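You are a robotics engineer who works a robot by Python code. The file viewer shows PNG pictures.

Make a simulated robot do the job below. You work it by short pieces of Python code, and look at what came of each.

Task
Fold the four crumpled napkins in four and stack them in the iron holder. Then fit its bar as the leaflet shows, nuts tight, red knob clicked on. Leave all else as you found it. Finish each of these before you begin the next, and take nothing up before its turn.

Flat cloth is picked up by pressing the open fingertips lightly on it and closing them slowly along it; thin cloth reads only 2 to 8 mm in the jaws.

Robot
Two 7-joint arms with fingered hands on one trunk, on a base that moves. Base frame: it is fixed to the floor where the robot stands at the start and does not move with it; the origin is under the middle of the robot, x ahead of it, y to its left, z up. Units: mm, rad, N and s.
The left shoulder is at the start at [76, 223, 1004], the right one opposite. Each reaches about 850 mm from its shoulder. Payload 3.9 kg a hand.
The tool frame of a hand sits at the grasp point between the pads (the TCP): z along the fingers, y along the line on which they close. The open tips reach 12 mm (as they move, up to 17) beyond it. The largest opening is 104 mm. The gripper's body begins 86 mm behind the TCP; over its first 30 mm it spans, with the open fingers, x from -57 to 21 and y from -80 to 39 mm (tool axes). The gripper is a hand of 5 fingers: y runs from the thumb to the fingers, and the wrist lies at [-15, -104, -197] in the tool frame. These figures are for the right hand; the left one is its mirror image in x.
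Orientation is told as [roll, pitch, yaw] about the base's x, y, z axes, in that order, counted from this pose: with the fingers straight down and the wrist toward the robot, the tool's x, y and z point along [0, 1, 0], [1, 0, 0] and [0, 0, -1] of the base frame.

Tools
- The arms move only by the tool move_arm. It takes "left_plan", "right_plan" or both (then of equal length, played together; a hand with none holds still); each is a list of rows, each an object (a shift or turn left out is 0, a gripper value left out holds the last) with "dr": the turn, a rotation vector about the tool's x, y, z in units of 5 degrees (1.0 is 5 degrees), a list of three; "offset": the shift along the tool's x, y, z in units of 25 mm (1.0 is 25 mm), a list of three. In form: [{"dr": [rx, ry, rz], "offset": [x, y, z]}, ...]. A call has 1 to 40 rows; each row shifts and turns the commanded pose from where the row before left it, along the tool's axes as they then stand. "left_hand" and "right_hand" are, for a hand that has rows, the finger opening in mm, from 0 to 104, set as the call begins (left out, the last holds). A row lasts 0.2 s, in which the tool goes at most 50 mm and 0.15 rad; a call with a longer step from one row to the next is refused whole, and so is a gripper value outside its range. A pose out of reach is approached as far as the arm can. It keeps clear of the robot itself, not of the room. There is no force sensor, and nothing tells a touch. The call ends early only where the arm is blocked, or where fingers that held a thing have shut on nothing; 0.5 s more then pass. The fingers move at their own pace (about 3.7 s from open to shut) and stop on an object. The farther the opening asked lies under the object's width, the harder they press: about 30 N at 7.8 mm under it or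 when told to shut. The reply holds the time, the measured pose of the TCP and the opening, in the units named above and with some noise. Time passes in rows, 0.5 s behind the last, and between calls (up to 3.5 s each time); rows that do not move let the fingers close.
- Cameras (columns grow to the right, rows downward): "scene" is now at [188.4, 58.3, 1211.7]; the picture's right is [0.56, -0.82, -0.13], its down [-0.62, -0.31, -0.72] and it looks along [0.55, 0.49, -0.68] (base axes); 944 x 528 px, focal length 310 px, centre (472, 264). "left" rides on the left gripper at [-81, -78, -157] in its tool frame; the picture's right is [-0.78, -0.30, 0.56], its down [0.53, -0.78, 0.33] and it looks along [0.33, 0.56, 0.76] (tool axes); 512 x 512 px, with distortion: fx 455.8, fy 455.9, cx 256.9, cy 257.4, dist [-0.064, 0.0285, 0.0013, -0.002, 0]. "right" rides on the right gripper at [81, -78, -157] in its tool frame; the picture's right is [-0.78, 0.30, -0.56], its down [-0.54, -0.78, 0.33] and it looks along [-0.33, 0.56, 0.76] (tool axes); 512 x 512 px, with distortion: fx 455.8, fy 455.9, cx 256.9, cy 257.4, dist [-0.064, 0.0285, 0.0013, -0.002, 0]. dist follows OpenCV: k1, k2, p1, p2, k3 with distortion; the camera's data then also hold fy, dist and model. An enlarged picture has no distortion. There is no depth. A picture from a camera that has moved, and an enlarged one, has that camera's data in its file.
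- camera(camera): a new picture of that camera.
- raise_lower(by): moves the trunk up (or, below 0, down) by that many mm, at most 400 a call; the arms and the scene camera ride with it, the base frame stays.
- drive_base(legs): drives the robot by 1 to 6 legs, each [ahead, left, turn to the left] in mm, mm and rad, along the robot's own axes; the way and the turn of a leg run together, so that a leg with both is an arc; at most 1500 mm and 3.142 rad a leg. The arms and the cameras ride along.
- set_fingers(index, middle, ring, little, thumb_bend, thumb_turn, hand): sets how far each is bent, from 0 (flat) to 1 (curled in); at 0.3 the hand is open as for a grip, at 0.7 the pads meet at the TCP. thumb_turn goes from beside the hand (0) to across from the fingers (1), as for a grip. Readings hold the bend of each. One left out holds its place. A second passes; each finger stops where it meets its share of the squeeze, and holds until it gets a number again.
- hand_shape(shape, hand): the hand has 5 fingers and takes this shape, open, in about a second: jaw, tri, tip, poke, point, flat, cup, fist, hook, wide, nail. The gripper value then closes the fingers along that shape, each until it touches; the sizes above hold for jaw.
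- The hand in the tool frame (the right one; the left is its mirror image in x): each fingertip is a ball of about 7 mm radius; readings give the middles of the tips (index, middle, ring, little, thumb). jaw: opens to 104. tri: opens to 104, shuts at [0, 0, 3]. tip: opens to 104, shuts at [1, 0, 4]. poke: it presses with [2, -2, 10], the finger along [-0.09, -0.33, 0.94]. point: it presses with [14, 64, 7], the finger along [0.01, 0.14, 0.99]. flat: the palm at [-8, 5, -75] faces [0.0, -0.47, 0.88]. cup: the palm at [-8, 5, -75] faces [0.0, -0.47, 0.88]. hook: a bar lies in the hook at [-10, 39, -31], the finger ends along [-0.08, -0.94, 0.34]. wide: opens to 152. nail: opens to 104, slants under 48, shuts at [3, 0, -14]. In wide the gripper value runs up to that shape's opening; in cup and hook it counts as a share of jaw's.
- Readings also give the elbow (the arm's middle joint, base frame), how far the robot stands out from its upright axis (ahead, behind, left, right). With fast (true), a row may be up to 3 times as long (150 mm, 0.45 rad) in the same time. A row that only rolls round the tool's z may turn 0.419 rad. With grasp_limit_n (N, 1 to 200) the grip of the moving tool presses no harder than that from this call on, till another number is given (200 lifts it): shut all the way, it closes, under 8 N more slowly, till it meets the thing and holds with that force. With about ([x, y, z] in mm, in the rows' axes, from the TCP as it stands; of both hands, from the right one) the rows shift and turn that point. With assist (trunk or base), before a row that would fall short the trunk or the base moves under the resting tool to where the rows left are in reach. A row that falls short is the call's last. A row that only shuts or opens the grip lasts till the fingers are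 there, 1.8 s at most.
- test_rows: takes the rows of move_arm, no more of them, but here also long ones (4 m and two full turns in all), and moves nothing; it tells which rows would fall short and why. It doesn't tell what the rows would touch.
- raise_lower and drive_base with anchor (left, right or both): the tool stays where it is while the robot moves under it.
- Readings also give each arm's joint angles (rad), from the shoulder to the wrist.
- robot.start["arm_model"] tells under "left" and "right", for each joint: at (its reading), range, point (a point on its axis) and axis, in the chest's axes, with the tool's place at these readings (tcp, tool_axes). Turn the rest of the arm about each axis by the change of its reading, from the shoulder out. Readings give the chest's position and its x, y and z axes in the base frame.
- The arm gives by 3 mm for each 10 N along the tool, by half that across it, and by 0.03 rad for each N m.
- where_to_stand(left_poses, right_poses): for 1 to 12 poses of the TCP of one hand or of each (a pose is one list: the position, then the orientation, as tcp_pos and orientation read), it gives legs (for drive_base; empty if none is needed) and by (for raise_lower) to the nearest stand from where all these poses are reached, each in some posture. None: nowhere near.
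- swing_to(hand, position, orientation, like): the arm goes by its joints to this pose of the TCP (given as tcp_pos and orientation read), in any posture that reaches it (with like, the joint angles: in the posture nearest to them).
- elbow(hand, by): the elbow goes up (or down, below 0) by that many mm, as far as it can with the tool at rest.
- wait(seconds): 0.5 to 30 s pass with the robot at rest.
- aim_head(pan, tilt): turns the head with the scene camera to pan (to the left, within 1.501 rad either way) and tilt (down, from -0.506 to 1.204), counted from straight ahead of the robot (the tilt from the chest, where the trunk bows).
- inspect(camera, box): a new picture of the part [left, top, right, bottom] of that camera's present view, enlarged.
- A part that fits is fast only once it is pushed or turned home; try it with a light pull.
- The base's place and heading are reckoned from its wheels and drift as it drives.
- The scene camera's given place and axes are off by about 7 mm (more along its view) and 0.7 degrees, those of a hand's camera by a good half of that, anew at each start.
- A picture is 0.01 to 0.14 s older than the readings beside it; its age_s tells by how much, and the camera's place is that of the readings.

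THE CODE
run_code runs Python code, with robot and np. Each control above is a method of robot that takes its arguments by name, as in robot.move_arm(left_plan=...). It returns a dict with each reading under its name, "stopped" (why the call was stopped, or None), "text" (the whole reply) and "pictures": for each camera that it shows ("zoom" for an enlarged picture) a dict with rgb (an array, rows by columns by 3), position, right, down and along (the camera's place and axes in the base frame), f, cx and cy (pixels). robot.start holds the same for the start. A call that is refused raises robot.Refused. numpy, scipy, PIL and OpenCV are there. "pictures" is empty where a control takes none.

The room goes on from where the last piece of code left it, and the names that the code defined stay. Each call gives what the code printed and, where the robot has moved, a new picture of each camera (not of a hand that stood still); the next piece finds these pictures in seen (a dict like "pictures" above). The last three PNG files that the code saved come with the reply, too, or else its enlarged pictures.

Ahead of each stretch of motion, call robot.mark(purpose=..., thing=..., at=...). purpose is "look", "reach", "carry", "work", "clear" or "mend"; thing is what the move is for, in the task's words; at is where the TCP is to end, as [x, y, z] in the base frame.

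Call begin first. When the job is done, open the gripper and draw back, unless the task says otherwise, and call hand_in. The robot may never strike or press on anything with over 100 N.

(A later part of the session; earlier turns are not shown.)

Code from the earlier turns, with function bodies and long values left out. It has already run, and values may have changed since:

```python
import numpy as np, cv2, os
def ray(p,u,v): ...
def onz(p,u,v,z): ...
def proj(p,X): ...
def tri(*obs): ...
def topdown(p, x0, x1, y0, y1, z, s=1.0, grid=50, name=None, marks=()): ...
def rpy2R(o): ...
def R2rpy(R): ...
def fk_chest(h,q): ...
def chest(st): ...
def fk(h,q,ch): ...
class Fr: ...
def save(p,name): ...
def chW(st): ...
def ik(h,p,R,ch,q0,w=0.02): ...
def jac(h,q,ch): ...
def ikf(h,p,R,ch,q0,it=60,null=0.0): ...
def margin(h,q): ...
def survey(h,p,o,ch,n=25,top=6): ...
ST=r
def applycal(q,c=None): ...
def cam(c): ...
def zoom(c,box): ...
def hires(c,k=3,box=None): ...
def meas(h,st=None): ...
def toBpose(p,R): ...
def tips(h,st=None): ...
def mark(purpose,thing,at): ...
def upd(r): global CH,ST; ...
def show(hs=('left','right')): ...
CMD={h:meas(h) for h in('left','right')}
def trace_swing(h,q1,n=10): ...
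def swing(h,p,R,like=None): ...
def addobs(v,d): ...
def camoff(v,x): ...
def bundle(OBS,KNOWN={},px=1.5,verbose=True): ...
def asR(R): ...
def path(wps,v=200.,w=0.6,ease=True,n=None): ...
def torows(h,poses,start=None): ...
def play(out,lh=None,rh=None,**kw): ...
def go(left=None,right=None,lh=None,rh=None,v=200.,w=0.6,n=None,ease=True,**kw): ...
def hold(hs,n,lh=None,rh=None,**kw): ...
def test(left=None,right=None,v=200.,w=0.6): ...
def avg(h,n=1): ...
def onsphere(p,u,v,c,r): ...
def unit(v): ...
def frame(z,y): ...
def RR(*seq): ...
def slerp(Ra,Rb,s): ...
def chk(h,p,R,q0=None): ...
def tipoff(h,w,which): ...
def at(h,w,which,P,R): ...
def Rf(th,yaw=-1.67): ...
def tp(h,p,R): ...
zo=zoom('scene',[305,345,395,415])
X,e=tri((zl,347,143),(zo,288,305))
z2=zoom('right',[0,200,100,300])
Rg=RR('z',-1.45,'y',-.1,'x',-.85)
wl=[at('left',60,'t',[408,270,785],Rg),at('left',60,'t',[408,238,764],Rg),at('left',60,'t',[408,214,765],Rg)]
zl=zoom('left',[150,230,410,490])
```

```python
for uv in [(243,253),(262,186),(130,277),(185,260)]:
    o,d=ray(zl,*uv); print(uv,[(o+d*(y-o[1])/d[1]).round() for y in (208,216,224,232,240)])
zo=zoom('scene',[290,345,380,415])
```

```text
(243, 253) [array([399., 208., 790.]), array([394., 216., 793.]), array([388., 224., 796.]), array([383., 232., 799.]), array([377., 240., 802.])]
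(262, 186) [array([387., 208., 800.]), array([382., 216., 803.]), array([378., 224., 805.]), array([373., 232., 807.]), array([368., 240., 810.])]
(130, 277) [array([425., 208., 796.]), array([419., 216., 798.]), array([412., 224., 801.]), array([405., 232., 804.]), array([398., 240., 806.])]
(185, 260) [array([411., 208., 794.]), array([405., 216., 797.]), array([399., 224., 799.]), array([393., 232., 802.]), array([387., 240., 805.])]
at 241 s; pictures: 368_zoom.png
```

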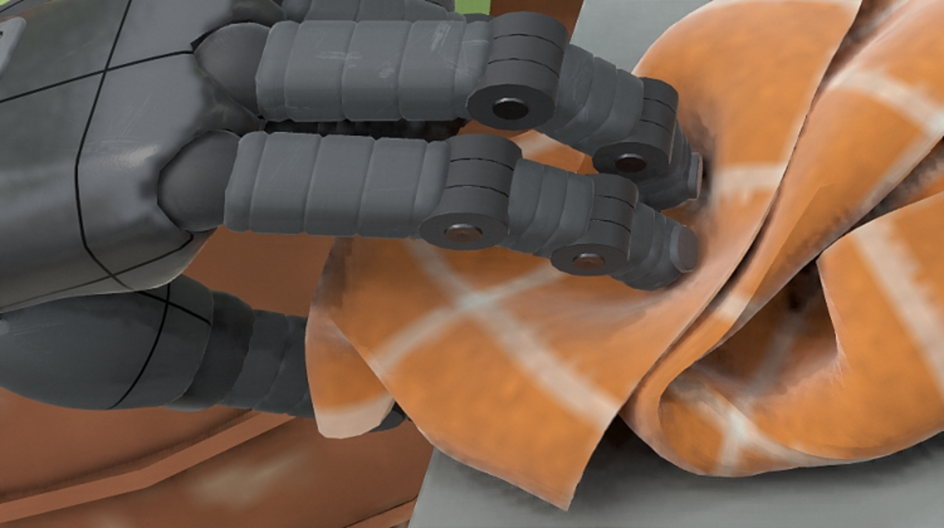

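```python
print(tri((zo,322,435),(zl,243,253)))
go(left=[at('left',60,'t',[404,218,772],Rg),at('left',30,'t',[402,224,788],Rg),at('left',0,'t',[401,227,798],Rg)],lh=0,n=11,ease=False,grasp_limit_n=10)
hold(['left'],2)
show(['left']); print(ST['left_fingertips'])
z0=zoom('left',[180,240,380,440])
mark('carry','orange napkin',[410,225,870])
go(left=[(CMD['left'][0]+[8,5,65],RR('z',-1.2,'y',-.1,'x',-.6))],v=60)
print(ST['left_fingertips'])
zo=zoom('scene',[270,300,400,400]); zl=zoom('left',[180,240,380,440])
```

```text
(array([383.697, 228.112, 796.816]), [1.8, 1.8])
left p [400.8 224.2 808.1] rpy [-0.035 -0.86  -1.39 ] err [-0.8 -0.1  1.9] [-0.006 -0.003 -0.   ] w 0.0 q [ 0.22  1.03 -0.18  1.76  2.52 -1.16 -1.54] elb [ 87. 503. 874.]
[[-9.0, 1.4, 4.2], [9.0, 8.0, 5.3], [24.9, -7.7, -60.9], [36.2, -7.2, -67.3], [0.8, -10.1, 3.0]]
[[-9.0, 1.4, 4.2], [8.7, 5.0, 4.2], [24.8, -5.3, -64.3], [37.3, -5.0, -69.8], [0.9, -9.4, 3.5]]
at 247 s; pictures: scene, left, 371_zoom.png, 373_zoom.png, 374_zoom.png
```

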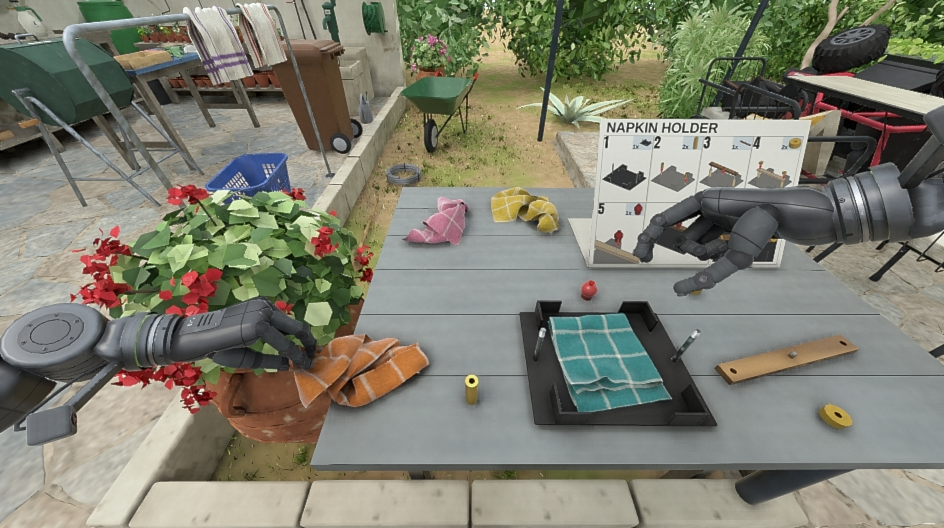

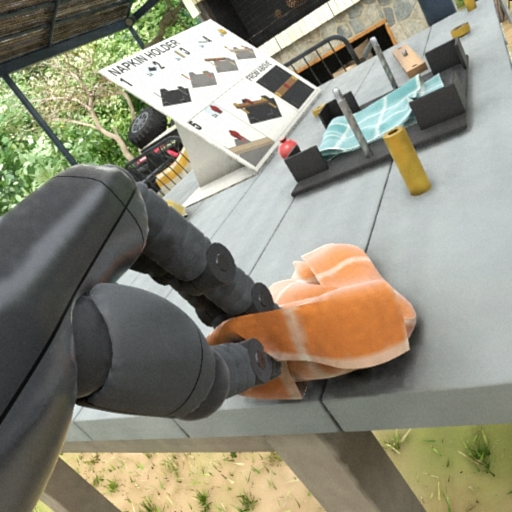

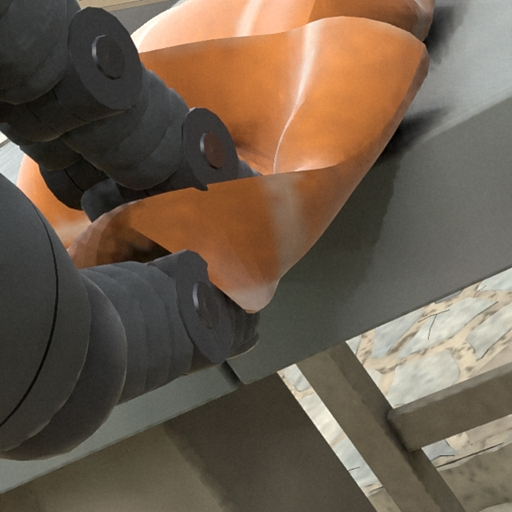

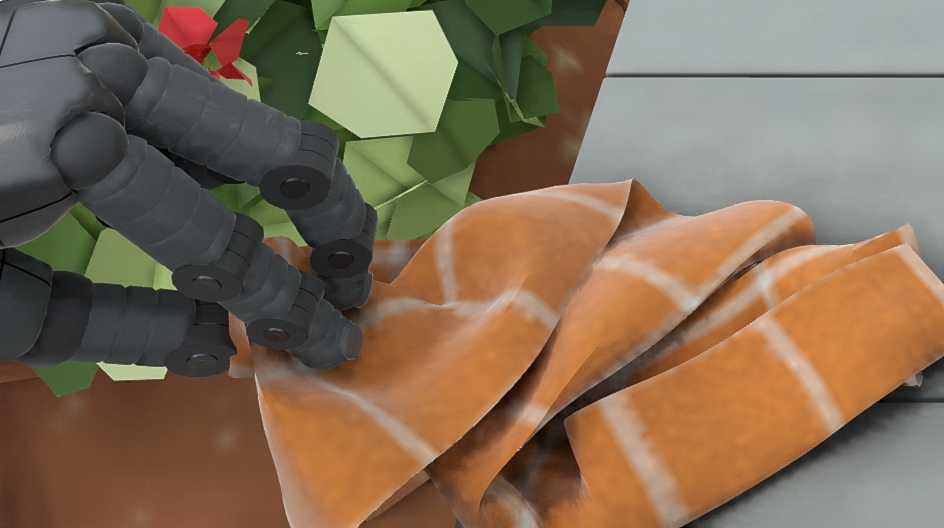

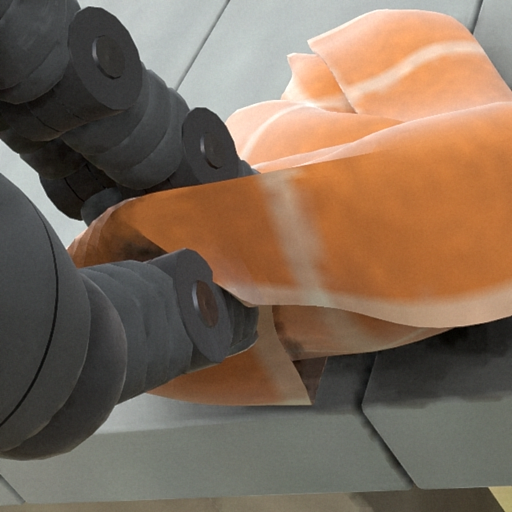

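```python
show(['left','right'])
ps=cam('scene'); save(ps,'s.png')
pl=cam('left'); save(pl,'l.png')
```

```text
left p [409.4 228.9 871. ] rpy [-0.155 -0.588 -1.123] err [-0.2 -0.4 -0.2] [ 0.001  0.001 -0.001] w 0.0 q [ 0.27  1.35 -0.18  2.01  2.44 -0.84 -1.1 ] elb [ 87. 543. 972.]
right p [ 440.6 -224.7 1020.8] rpy [0.698 0.    0.3  ] err [0.6 0.3 0.8] [-0.002 -0.001 -0.   ] w 44.3 q [ 1.73  1.37 -1.16  1.98  2.06 -1.08  0.56] elb [ 143. -539. 1052.]
at 247 s; pictures: s.png, l.png
```

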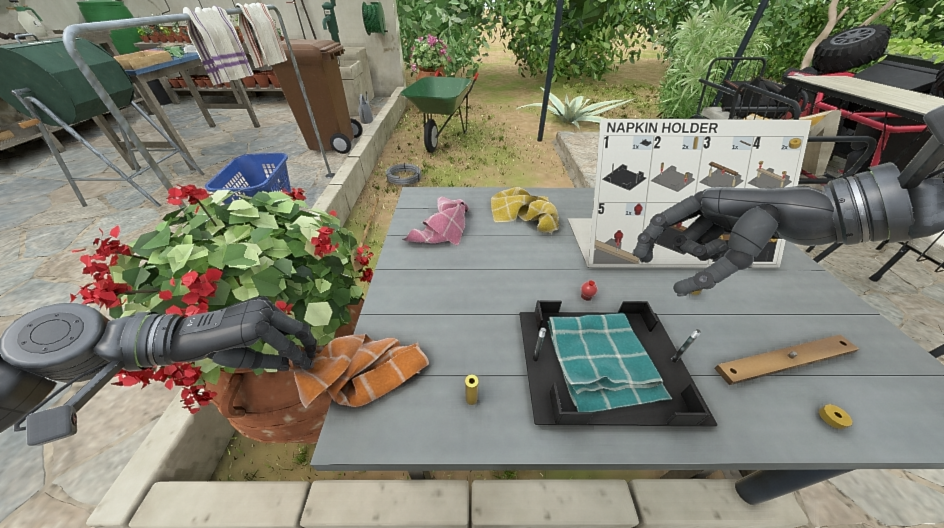

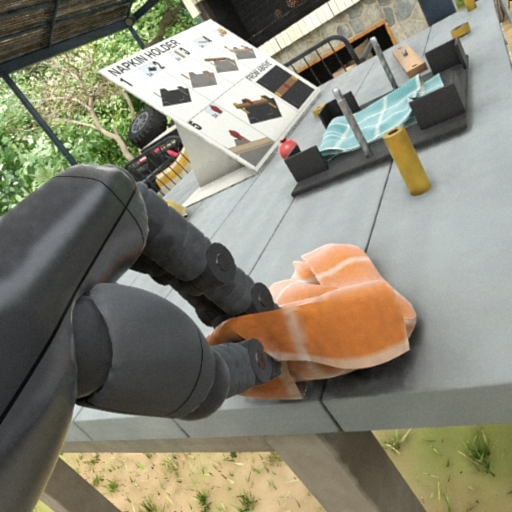

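```python
Rh=RR('z',-.3,'y',-.35,'x',-.75)
q=chk('left',(470,160,1000),RR('z',-.8,'y',-.2,'x',-.7))
q=chk('left',(540,60,1200),Rh,q)
test(left=[((470,160,1000),RR('z',-.8,'y',-.2,'x',-.7)),((540,60,1200),Rh)])
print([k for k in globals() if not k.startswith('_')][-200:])
```

```text
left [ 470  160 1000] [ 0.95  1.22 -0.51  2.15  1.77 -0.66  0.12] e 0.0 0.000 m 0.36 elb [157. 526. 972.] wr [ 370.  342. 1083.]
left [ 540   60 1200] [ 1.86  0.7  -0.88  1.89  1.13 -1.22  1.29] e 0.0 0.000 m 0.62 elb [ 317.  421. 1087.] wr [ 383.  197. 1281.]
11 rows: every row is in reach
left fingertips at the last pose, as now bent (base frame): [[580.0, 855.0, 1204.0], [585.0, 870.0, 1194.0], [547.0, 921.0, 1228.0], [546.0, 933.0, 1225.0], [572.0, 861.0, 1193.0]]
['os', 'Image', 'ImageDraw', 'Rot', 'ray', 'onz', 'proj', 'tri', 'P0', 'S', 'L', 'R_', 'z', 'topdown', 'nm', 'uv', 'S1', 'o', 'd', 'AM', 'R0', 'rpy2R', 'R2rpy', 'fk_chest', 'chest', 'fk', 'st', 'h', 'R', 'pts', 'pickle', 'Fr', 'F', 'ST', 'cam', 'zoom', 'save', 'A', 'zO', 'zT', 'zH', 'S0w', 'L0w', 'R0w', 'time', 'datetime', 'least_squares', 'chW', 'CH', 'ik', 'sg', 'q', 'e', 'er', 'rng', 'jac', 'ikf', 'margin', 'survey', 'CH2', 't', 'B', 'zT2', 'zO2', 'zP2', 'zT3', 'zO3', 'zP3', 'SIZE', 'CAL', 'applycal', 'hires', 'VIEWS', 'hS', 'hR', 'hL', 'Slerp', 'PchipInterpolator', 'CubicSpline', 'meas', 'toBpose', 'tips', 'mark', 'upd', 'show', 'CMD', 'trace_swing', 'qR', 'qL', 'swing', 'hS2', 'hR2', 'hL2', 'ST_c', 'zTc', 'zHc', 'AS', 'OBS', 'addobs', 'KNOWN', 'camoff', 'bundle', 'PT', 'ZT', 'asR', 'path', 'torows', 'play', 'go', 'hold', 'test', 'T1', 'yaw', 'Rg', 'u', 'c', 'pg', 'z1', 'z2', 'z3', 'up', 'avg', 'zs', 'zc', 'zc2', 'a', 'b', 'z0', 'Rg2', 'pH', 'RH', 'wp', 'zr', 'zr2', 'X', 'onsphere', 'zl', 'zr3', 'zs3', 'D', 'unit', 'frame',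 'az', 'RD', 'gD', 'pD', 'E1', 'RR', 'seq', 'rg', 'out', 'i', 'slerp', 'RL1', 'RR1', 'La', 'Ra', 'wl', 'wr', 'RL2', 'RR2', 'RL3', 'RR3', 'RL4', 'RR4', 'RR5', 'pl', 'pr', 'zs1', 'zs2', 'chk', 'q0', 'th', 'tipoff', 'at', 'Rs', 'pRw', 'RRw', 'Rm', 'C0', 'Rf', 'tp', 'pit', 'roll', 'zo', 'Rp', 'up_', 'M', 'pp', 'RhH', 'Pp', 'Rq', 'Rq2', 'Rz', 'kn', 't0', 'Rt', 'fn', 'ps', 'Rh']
at 247 s; pictures: scene
```

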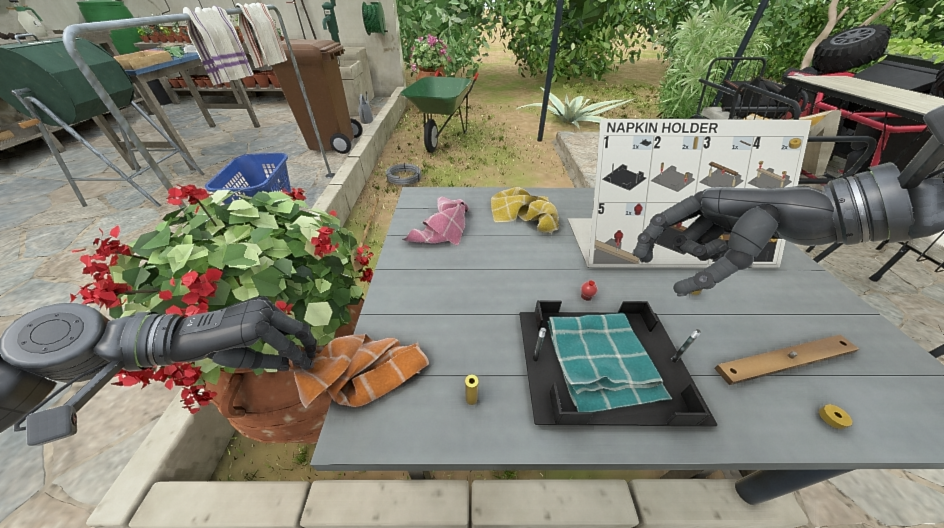

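```python
mark('work','orange napkin',(555,60,1215))
go(left=[((470,160,1000),RR('z',-.8,'y',-.2,'x',-.7)),((555,60,1215),Rh)],v=170)
show(['left'])
hs=hires('scene',2,[250,0,650,420]); save(hs,'s.png')
hr=cam('right'); save(hr,'r.png')
```

```text
left p [ 555.5   59.6 1214.8] rpy [-0.695 -0.456  0.005] err [ 0.5 -0.4 -0.2] [ 0.003  0.001 -0.001] w 0.0 q [ 1.83  0.61 -0.78  1.81  1.11 -1.3   1.21] elb [ 335.  400. 1080.]
at 251 s; pictures: scene, left, s.png, r.png
```

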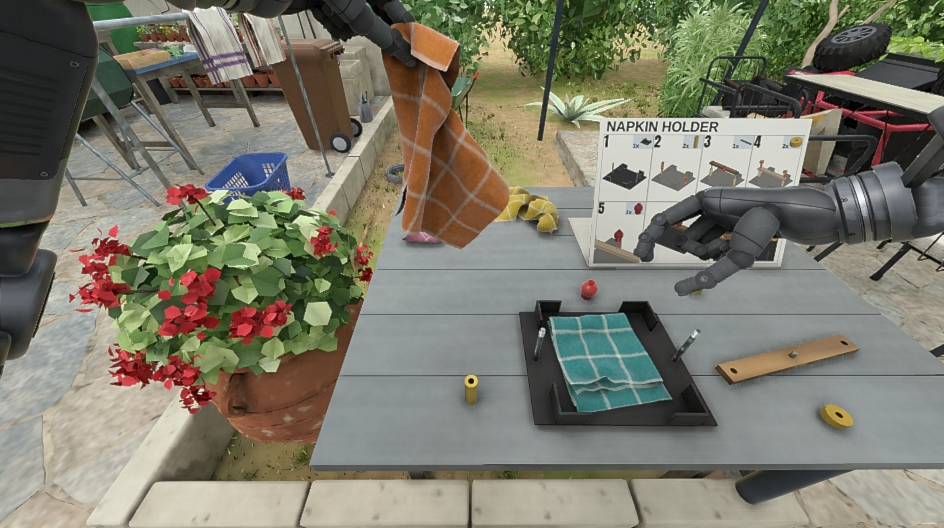

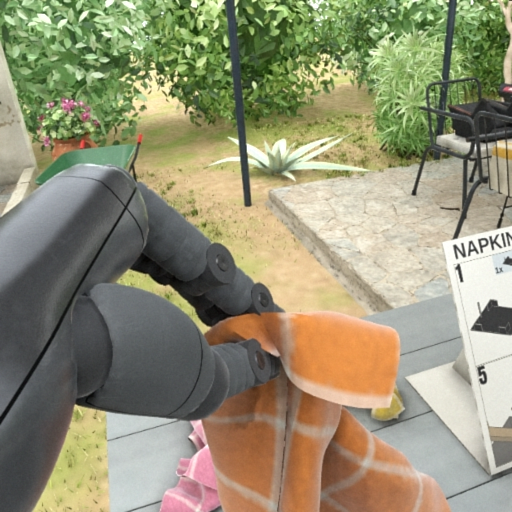

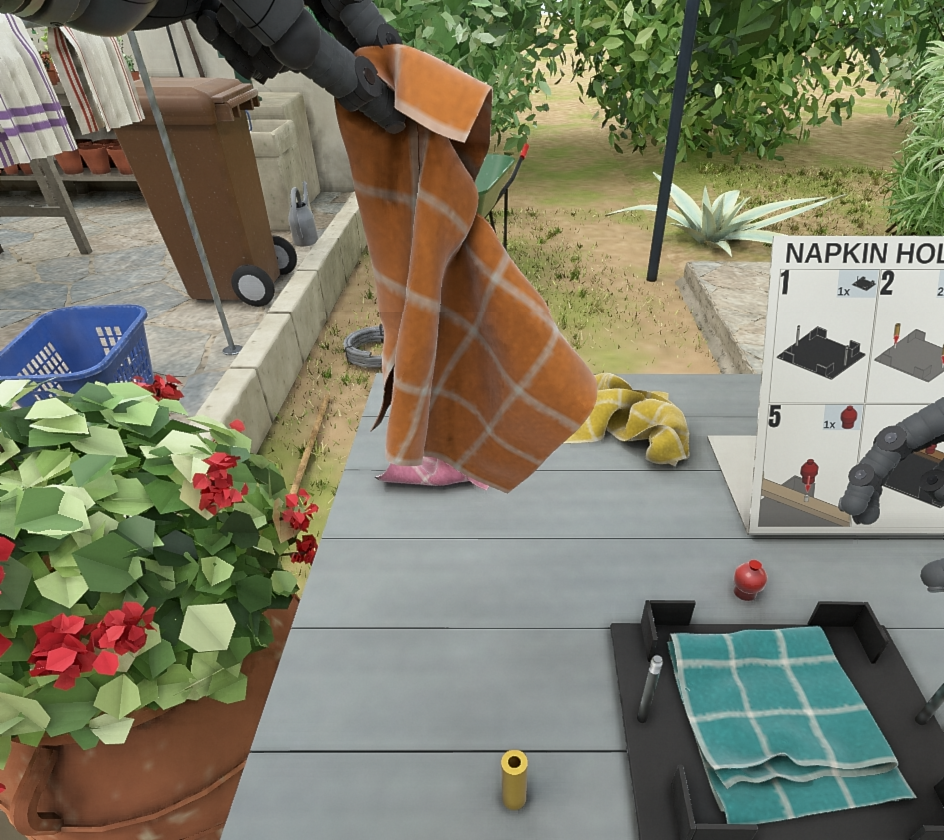

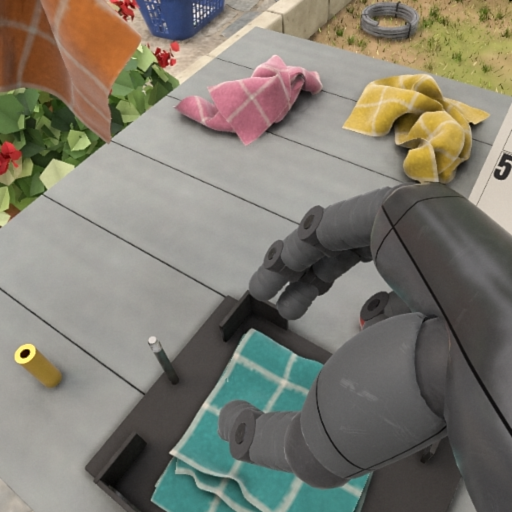

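```python
zs=zoom('scene',[340,0,580,260]); save(zs,'s.png')
zs1=zoom('scene',[360,0,500,110]); save(zs1,'s1.png')
zl=zoom('left',[180,256,436,512]); save(zl,'l.png')
zr=zoom('right',[0,0,200,200])
print(zs['rgb'].shape, zs1['rgb'].shape, zl['rgb'].shape)
```

```text
(528, 944, 3) (528, 944, 3) (512, 512, 3)
at 252 s; pictures: s.png, s1.png, l.png
```

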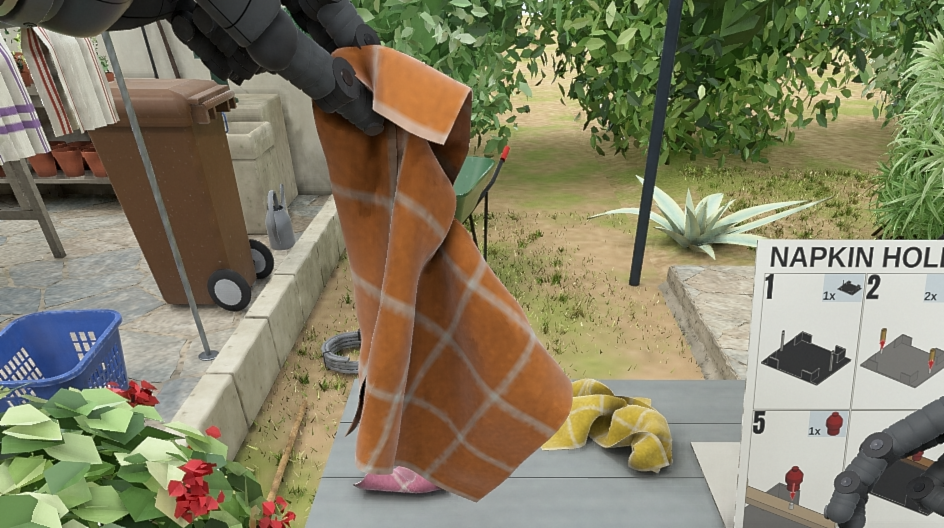

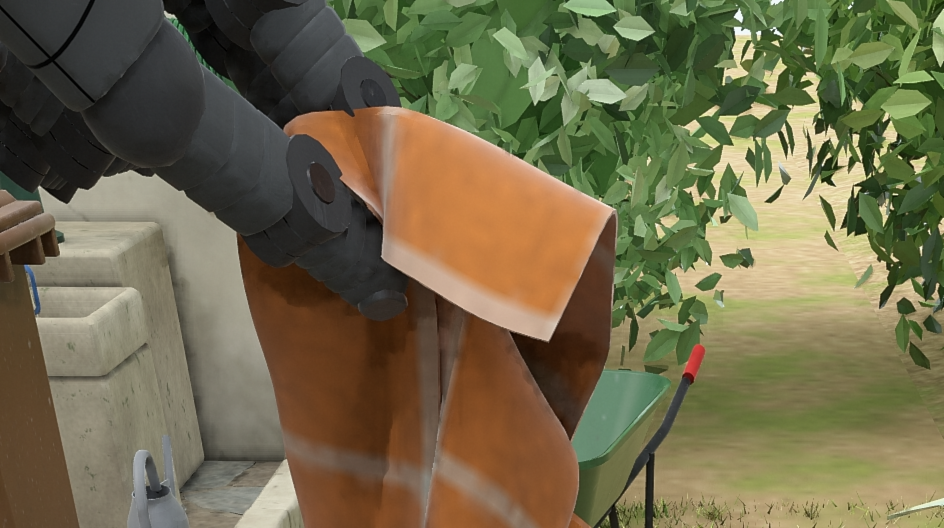

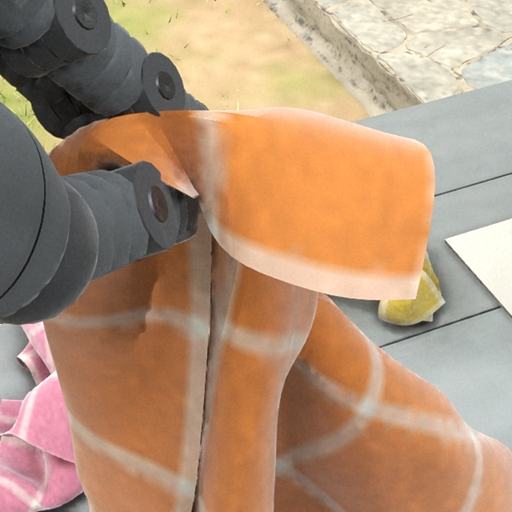

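```python
zs2=zoom('scene',[370,140,540,255]); save(zs2,'s.png')
zs3=zoom('scene',[370,60,540,175]); save(zs3,'s1.png')
zr=zoom('right',[0,0,160,160]); save(zr,'r.png')
```

```text
at 252 s; pictures: s.png, s1.png, r.png
```

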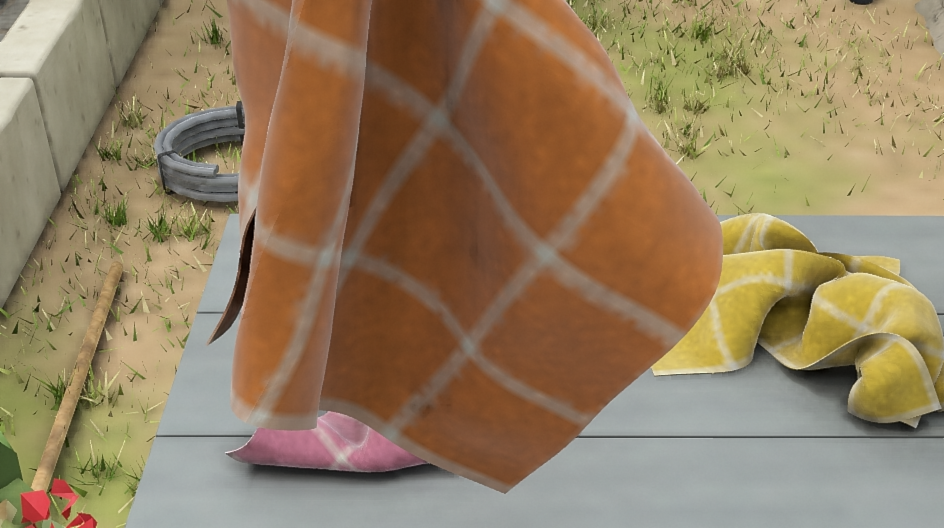

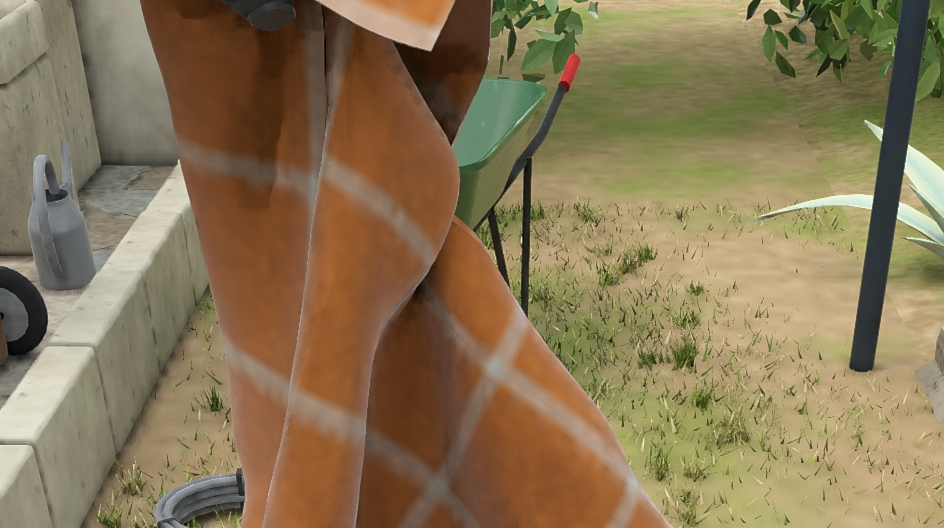

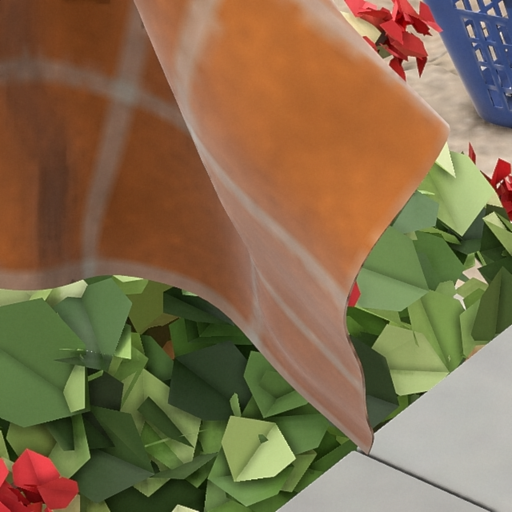

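```python
Cc,e=tri((zs2,505,492),(zr,372,453)); print('C',Cc.round(1),e)
for nm,a,b in [('e1',(590,420),(355,372)),('e1b',(590,420),(347,340)),('e2',(682,340),(350,288)),('x11',(470,348),(255,262)),('x12',(545,255),(190,135)),('f1',(395,435),(250,335)),('sil',(722,250),(448,135)),('x2',(345,260),(125,95)),('f2',(325,412),(90,275))]:
    X,e=tri((zs2,*a),(zr,*b)); print(nm,X.round(1),e,round(np.linalg.norm(X-Cc),1))
zl2=cam('left')
print(zs2['position'].round(), zr['position'].round())
```

```text
C [557.    9.6 954.4] [0.3, 0.3]
e1 [543.2 -17.9 996.9] [2.1, 2.1] 52.4
e1b [ 543.1  -17.1 1001.3] [5.7, 5.7] 55.8
e2 [ 533.2  -43.8 1033.1] [2.1, 2.1] 98.0
x11 [ 552.4   19.  1013.8] [0.9, 0.9] 60.3
x12 [ 535.9   -4.1 1057. ] [0.3, 0.3] 105.7
f1 [556.6  45.5 979.5] [1.1, 1.1] 43.8
sil [ 558.4  -55.8 1052.7] [5.8, 5.8] 118.0
x2 [ 558.3   56.1 1042.4] [0.4, 0.4] 99.6
f2 [ 531.5   62.7 1006.5] [1.0, 1.0] 78.7
[ 178.   -6. 1259.] [ 378. -282. 1196.]
at 252 s; pictures: none, as the robot has not moved
```

```python
for nm in ['RL1','RR1','RL2','RR2','RL3','RR3','RL4','RR4','RR5','RD']:
    R=globals()[nm]; print(nm,R2rpy(R).round(2),'z',R[:,2].round(2),'y',R[:,1].round(2))
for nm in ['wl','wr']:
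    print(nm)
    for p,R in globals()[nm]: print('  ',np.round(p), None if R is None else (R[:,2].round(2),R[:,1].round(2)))
for dz in [100,150,200]:
    for pit in [.4,.6,.8]:
        R=RR('x',1.571+pit,'z',-.15)
        print(dz,pit,end=' '); chk('right',Cc+[0,0,dz+20],R)
    chk('left',(555,60,1215+dz),Rh)
```

```text
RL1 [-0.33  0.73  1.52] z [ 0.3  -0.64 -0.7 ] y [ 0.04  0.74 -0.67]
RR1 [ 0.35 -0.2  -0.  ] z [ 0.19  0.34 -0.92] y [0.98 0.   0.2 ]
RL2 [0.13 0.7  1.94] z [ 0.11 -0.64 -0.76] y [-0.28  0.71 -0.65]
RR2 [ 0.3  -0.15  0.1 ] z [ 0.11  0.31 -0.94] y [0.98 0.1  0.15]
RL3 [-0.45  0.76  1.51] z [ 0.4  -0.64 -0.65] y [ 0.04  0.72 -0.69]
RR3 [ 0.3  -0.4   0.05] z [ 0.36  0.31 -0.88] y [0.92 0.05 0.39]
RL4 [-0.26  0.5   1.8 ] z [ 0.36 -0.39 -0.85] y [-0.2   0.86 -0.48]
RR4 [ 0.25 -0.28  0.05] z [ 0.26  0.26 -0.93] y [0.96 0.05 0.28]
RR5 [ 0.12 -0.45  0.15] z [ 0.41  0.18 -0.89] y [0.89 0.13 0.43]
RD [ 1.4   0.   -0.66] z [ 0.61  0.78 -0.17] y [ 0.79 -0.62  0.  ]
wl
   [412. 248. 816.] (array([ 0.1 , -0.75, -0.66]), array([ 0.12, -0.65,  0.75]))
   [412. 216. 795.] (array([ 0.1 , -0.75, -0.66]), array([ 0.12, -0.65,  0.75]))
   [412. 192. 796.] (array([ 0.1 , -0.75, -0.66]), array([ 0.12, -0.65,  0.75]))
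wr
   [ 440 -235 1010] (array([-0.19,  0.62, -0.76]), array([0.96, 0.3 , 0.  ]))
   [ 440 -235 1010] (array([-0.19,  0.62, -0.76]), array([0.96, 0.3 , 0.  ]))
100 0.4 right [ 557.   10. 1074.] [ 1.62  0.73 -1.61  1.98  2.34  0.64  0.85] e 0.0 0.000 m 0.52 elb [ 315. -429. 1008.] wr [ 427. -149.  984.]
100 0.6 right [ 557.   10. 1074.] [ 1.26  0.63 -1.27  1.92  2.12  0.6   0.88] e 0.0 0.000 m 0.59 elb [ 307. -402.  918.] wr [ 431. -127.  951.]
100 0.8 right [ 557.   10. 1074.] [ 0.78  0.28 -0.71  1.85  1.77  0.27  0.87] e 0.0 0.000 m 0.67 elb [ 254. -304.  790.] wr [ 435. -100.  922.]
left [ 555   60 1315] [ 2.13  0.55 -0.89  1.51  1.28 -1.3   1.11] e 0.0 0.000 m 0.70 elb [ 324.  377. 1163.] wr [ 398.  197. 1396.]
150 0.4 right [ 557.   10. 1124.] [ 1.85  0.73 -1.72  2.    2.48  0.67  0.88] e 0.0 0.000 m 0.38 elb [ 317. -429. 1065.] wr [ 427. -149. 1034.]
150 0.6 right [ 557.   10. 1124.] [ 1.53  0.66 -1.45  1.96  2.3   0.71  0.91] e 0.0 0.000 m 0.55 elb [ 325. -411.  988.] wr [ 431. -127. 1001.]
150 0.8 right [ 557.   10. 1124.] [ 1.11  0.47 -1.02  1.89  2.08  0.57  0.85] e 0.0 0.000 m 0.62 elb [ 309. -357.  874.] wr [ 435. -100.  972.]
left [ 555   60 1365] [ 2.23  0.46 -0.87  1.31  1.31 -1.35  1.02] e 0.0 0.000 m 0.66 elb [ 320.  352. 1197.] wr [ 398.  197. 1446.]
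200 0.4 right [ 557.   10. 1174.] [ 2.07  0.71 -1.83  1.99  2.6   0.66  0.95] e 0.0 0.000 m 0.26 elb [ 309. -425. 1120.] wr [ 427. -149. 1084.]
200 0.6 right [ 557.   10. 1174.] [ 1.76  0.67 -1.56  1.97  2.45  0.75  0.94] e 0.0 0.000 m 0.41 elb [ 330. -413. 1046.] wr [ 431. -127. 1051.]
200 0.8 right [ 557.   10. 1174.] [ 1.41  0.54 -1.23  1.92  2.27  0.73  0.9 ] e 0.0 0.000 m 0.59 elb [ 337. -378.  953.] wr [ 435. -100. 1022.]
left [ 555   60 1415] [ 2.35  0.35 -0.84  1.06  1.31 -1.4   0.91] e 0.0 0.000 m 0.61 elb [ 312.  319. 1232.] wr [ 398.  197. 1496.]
at 252 s; pictures: none, as the robot has not moved
```

```python
eCB=unit(np.array([-.4,35.9,25.1])); eCD=unit(np.array([-13.8,-27.5,42.5])); nC=unit(np.cross(eCB,eCD))
print(nC)
RC=frame(eCB,nC); print(R2rpy(RC).round(2),RC.round(2))
dz=160
gC=Cc+[0,0,dz]+14*eCB+19*eCD
pre=gC-60*eCB
q=chk('right',pre,RC); chk('right',gC,RC,q)
wl=[((555,60,1215+dz*.7),None),((555,60,1215+dz),None)]
wr=[((490,-150,1060),slerp(CMD['right'][1],RC,.55)),(pre,RC)]
test(left=wl,right=wr)
```

```text
[ 0.965 -0.143  0.22 ]
[ 2.2  -0.22 -0.15] [[-0.26  0.96 -0.01]
 [-0.55 -0.14  0.82]
 [ 0.79  0.22  0.57]]
right [ 552.  -38. 1103.] [ 0.71  0.21 -0.34  1.86  1.81 -0.23  0.59] e 0.0 0.000 m 0.61 elb [ 240. -286.  775.] wr [ 457. -177.  956.]
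right [ 552.   11. 1138.] [ 1.09  0.48 -0.89  1.85  1.88  0.31  0.82] e 0.0 0.000 m 0.66 elb [ 305. -361.  872.] wr [ 457. -127.  990.]
14 rows: every row is in reach
left fingertips at the last pose, as now bent (base frame): [[595.0, 858.0, 1378.0], [600.0, 873.0, 1369.0], [562.0, 923.0, 1403.0], [561.0, 936.0, 1399.0], [587.0, 865.0, 1367.0]]
right fingertips at the last pose, as now bent (base frame): [[635.0, 770.0, 1119.0], [638.0, 780.0, 1105.0], [614.0, 740.0, 1050.0], [616.0, 742.0, 1038.0], [579.0, 772.0, 1099.0]]
at 252 s; pictures: scene
```

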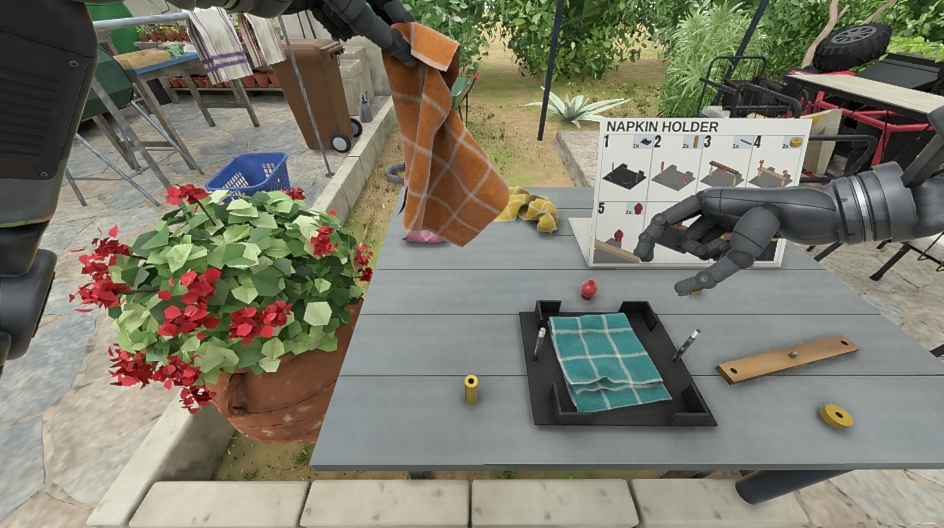

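```python
for dz,pit in [(170,.4),(190,.45),(200,.5)]:
    f=np.array([0.03,np.cos(pit),np.sin(pit)])
    RC=frame(unit(f),unit(np.array([.99,-.12,.05])))
    gC=Cc+[0,0,dz]+14*eCB+19*eCD
    pre=gC-55*unit(f)
    print(dz,pit); q=chk('right',pre,RC); chk('right',gC,RC,q)
```

```text
170 0.4
right [ 550.  -40. 1126.] [ 1.59  0.88 -1.43  1.97  2.13  0.38  1.07] e 0.0 0.000 m 0.54 elb [ 282. -466. 1010.] wr [ 442. -209. 1028.]
right [ 552.   11. 1148.] [ 1.81  0.74 -1.63  1.94  2.32  0.52  0.98] e 0.0 0.000 m 0.54 elb [ 315. -432. 1057.] wr [ 443. -158. 1050.]
190 0.45
right [ 550.  -38. 1144.] [ 1.61  0.86 -1.42  1.97  2.16  0.41  1.07] e 0.0 0.000 m 0.54 elb [ 287. -462. 1014.] wr [ 442. -202. 1037.]
right [ 552.   11. 1168.] [ 1.82  0.73 -1.61  1.94  2.34  0.55  1.  ] e 0.0 0.000 m 0.52 elb [ 318. -429. 1061.] wr [ 443. -153. 1061.]
200 0.5
right [ 550.  -37. 1151.] [ 1.56  0.84 -1.36  1.97  2.17  0.44  1.06] e 0.0 0.000 m 0.54 elb [ 291. -456. 1004.] wr [ 442. -195. 1036.]
right [ 552.   11. 1178.] [ 1.79  0.71 -1.56  1.93  2.34  0.57  1.  ] e 0.0 0.000 m 0.52 elb [ 321. -424. 1054.] wr [ 444. -147. 1062.]
at 252 s; pictures: none, as the robot has not moved
```

```python
dz,pit=190,.5
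f=unit(np.array([0.03,np.cos(pit),np.sin(pit)]))
RC=frame(f,unit(np.array([.99,-.12,.05])))
gC=Cc+[0,0,dz]+14*eCB+19*eCD; pre=gC-55*f
wl=[((555,60,1215+dz*.7),None),((555,60,1215+dz),None)]
wr=[((490,-160,1090),slerp(CMD['right'][1],RC,.55)),(pre,RC)]
mark('reach','orange napkin',gC)
go(left=wl,right=wr,rh=44)
show()
zs=zoom('scene',[370,0,580,150]); save(zs,'s.png')
zr=zoom('right',[100,130,356,386]); save(zr,'r.png')
```

```text
left p [ 555.1   60.1 1404.4] rpy [-0.695 -0.456  0.005] err [ 0.1  0.1 -0.6] [ 0.003  0.001 -0.001] w 0.0 q [ 2.29  0.34 -0.75  1.12  1.23 -1.44  0.92] elb [ 322.  318. 1219.]
right p [ 551.9  -37.3 1141.5] rpy [ 2.068 -0.072 -0.072] err [ 1.6 -0.1  0.1] [-0.004  0.003  0.003] w 44.3 q [ 1.25  0.76 -0.99  1.97  2.39  0.25  0.66] elb [ 283. -437.  936.]
at 256 s; pictures: scene, right, left, s.png, r.png
```

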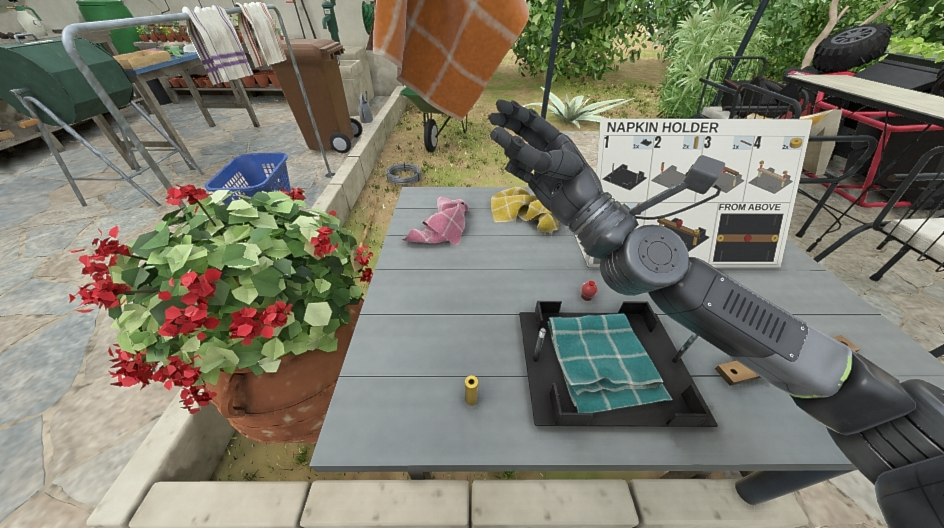

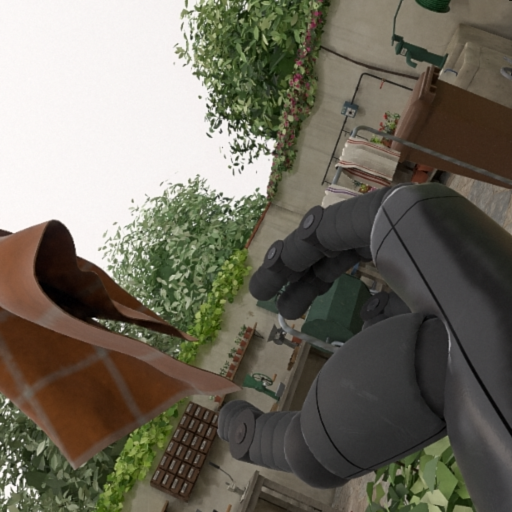

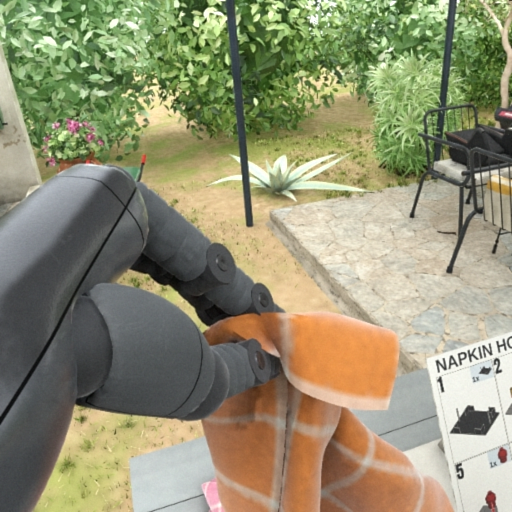

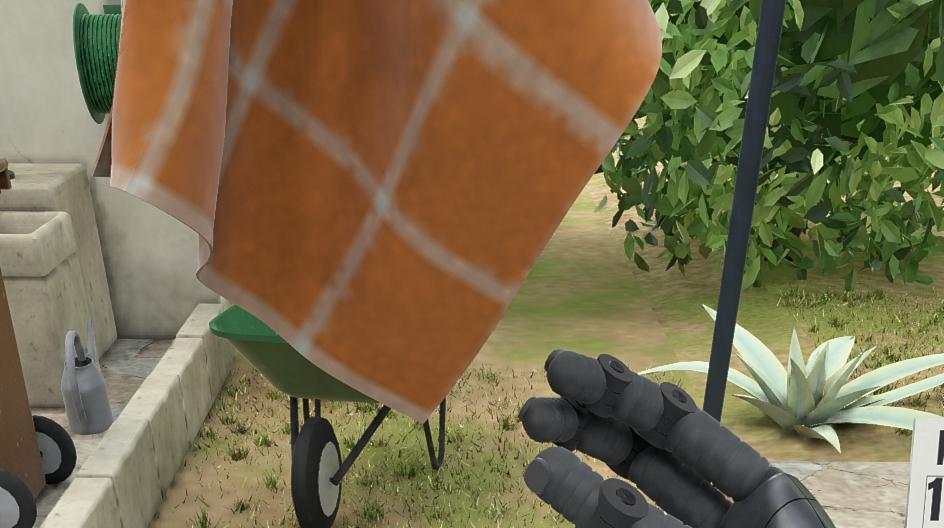

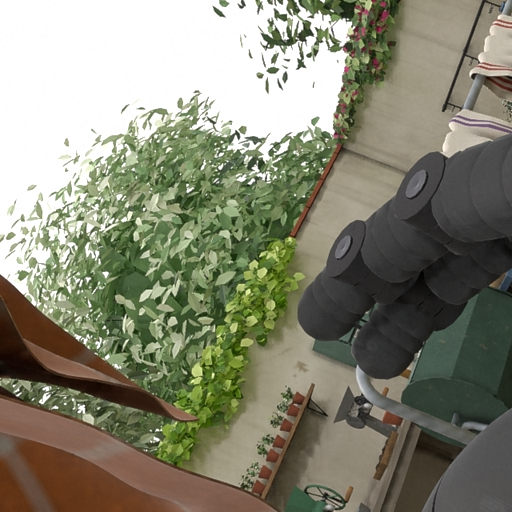

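```python
zr=zoom('right',[40,260,296,512]); save(zr,'r.png')
pr=cam('right')
X,e=tri((zs,424,422),(pr,241,389)); print('C',X.round(1),e)
print(tips('right').round())
```

```text
C [ 551.     7.7 1144.9] [0.9, 0.9]
[[ 580.  -40. 1152.]
 [ 581.  -31. 1137.]
 [ 546.  -74. 1093.]
 [ 546.  -74. 1080.]
 [ 522.  -33. 1141.]]
at 256 s; pictures: r.png
```

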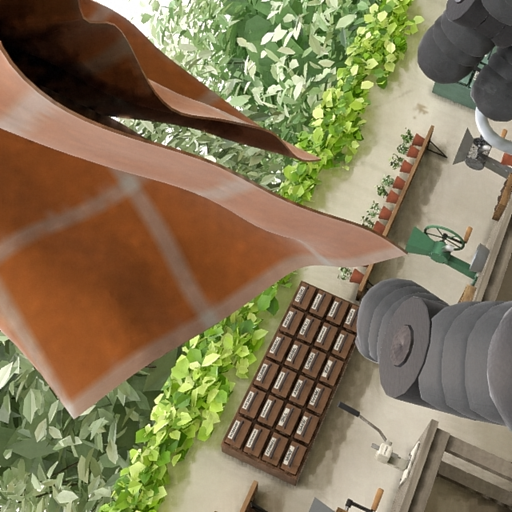

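```python
gC=X+14*eCB+19*eCD
mark('reach','orange napkin',gC)
go(right=[(gC,RC)],v=110)
hold(['right'],1,rh=0,grasp_limit_n=12)
print(ST['right_width'])
if ST['right_width']>6: hold(['right'],2)
show(['right'])
zs=zoom('scene',[400,40,560,150]); save(zs,'s.png')
zr=zoom('right',[120,220,376,476]); save(zr,'r.png')
```

```text
0.0
right p [ 547.1    9.6 1169. ] rpy [ 2.066 -0.07  -0.072] err [1.2 0.5 0.6] [-0.006  0.005  0.003] w 0.0 q [ 1.43  0.68 -1.13  1.96  2.59  0.39  0.52] elb [ 316. -414.  968.]
at 261 s; pictures: scene, right, s.png, r.png
```

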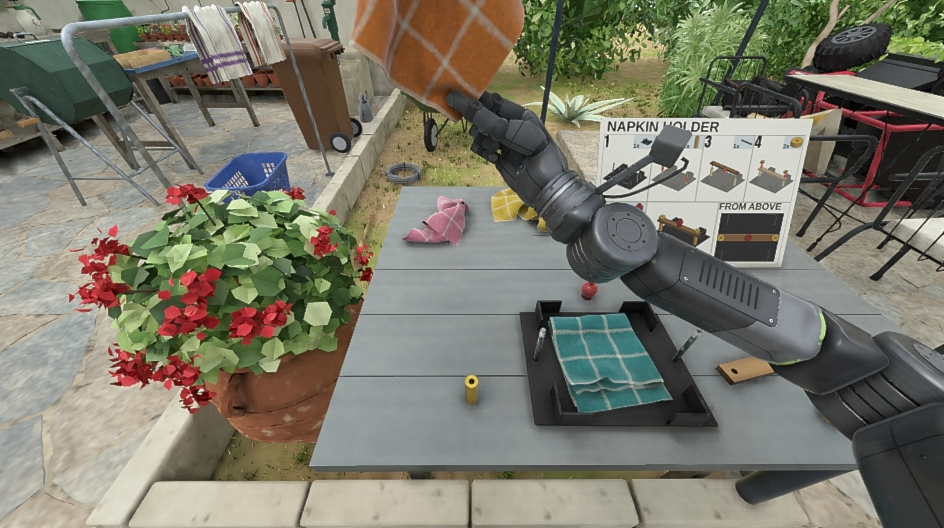

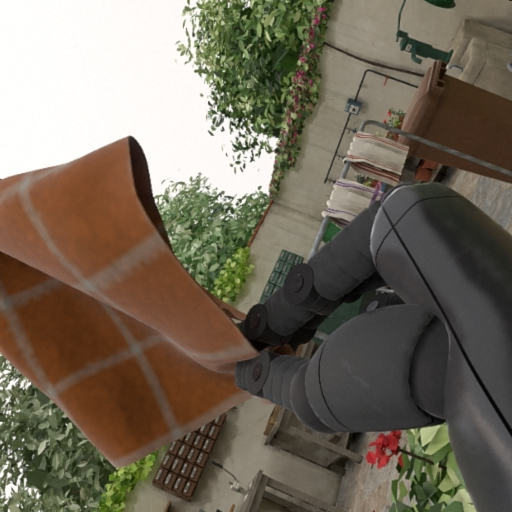

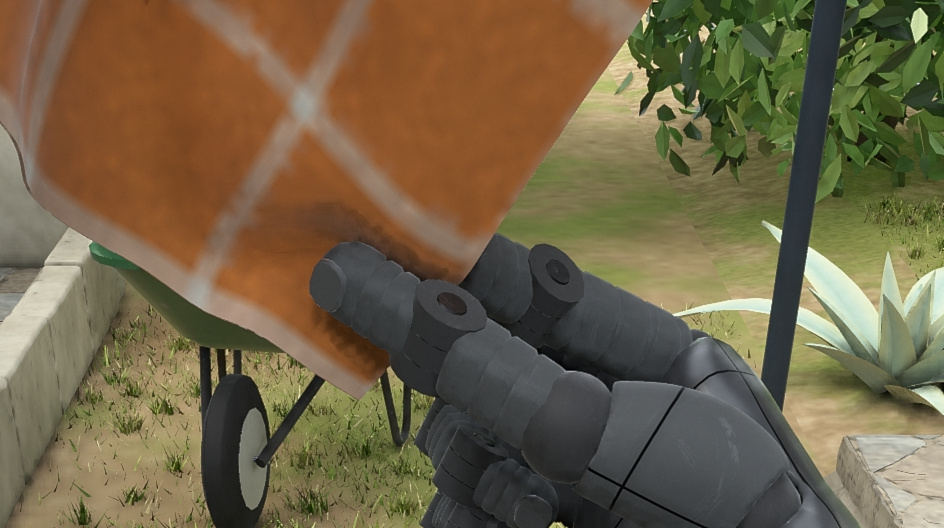

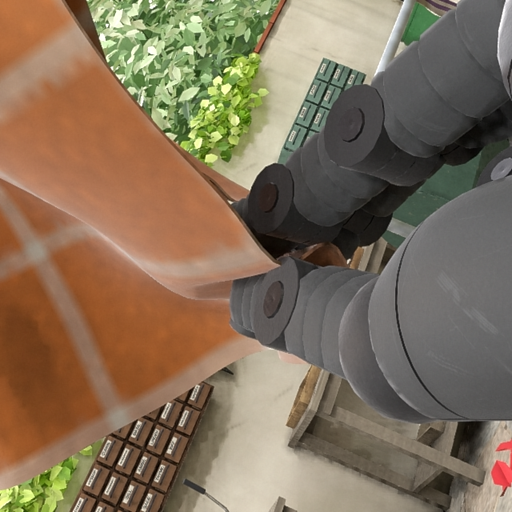

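```python
Rr=RR('x',.4,'y',-.3)
Rl=RR('x',-1.15,'y',-.1,'z',-.1)
wr=[((555,-30,1230),slerp(RC,Rr,.45)),((560,-50,1270),slerp(RC,Rr,.85)),((560,-50,1275),Rr)]
wl=[((560,170,1340),slerp(Rh,Rl,.2)),((560,175,1200),slerp(Rh,Rl,.6)),((560,100,1095),Rl)]
q=None
for p,R in wl: q=chk('left',p,R,q)
q=None
for p,R in wr: q=chk('right',p,R,q)
test(left=wl,right=wr)
mark('work','orange napkin',(560,-50,1275))
go(left=wl,right=wr,v=190)
show()
zs=zoom('scene',[330,0,640,260]); save(zs,'s.png')
```

```text
left [ 560  170 1340] [ 2.12  0.68 -0.77  1.3   1.5  -1.37  0.86] e 0.0 0.000 m 0.64 elb [ 302.  415. 1155.] wr [ 415.  321. 1420.]
left [ 560  175 1200] [ 1.67  0.89 -0.66  1.63  1.65 -1.15  0.94] e 0.0 0.000 m 0.85 elb [ 279.  468. 1045.] wr [ 442.  351. 1272.]
left [ 560  100 1095] [ 1.35  0.82 -0.64  1.78  1.61 -0.94  1.05] e 0.0 0.000 m 0.73 elb [283. 452. 969.] wr [ 469.  296. 1151.]
right [ 555  -30 1230] [ 2.8   0.67 -2.34  1.82  2.11  0.05  1.48] e 0.0 0.000 m 0.17 elb [ 205. -418. 1266.] wr [ 429. -214. 1242.]
right [ 560  -50 1270] [ 2.27  0.57 -1.2   1.48  1.47 -1.25  1.23] e 0.0 0.000 m 0.70 elb [ 305. -386. 1192.] wr [ 414. -177. 1382.]
right [ 560  -50 1275] [ 2.33  0.45 -1.18  1.37  1.38 -1.46  1.08] e 0.0 0.000 m 0.55 elb [ 311. -350. 1215.] wr [ 408. -141. 1412.]
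17 rows: every row is in reach
left fingertips at the last pose, as now bent (base frame): [[592.0, 900.0, 1101.0], [596.0, 908.0, 1085.0], [579.0, 976.0, 1098.0], [579.0, 986.0, 1089.0], [581.0, 904.0, 1090.0]]
right fingertips at the last pose, as now bent (base frame): [[616.0, 769.0, 1275.0], [623.0, 751.0, 1267.0], [608.0, 710.0, 1322.0], [609.0, 697.0, 1321.0], [612.0, 759.0, 1270.0]]
left p [ 560.2   99.6 1094.6] rpy [-1.154 -0.1   -0.096] err [ 0.2 -0.4 -0.4] [-0.004  0.     0.004] w 0.0 q [ 1.29  0.74 -0.52  1.79  1.53 -1.03  1.07] elb [292. 437. 949.]
right p [ 561.4  -49.3 1275.2] rpy [ 0.396 -0.297  0.001] err [1.4 0.7 0.2] [-0.004  0.003 -0.   ] w 0.0 q [ 2.89  0.41 -2.11  1.37  2.09 -0.91  0.97] elb [ 198. -337. 1319.]
at 267 s; pictures: scene, right, left, s.png
```

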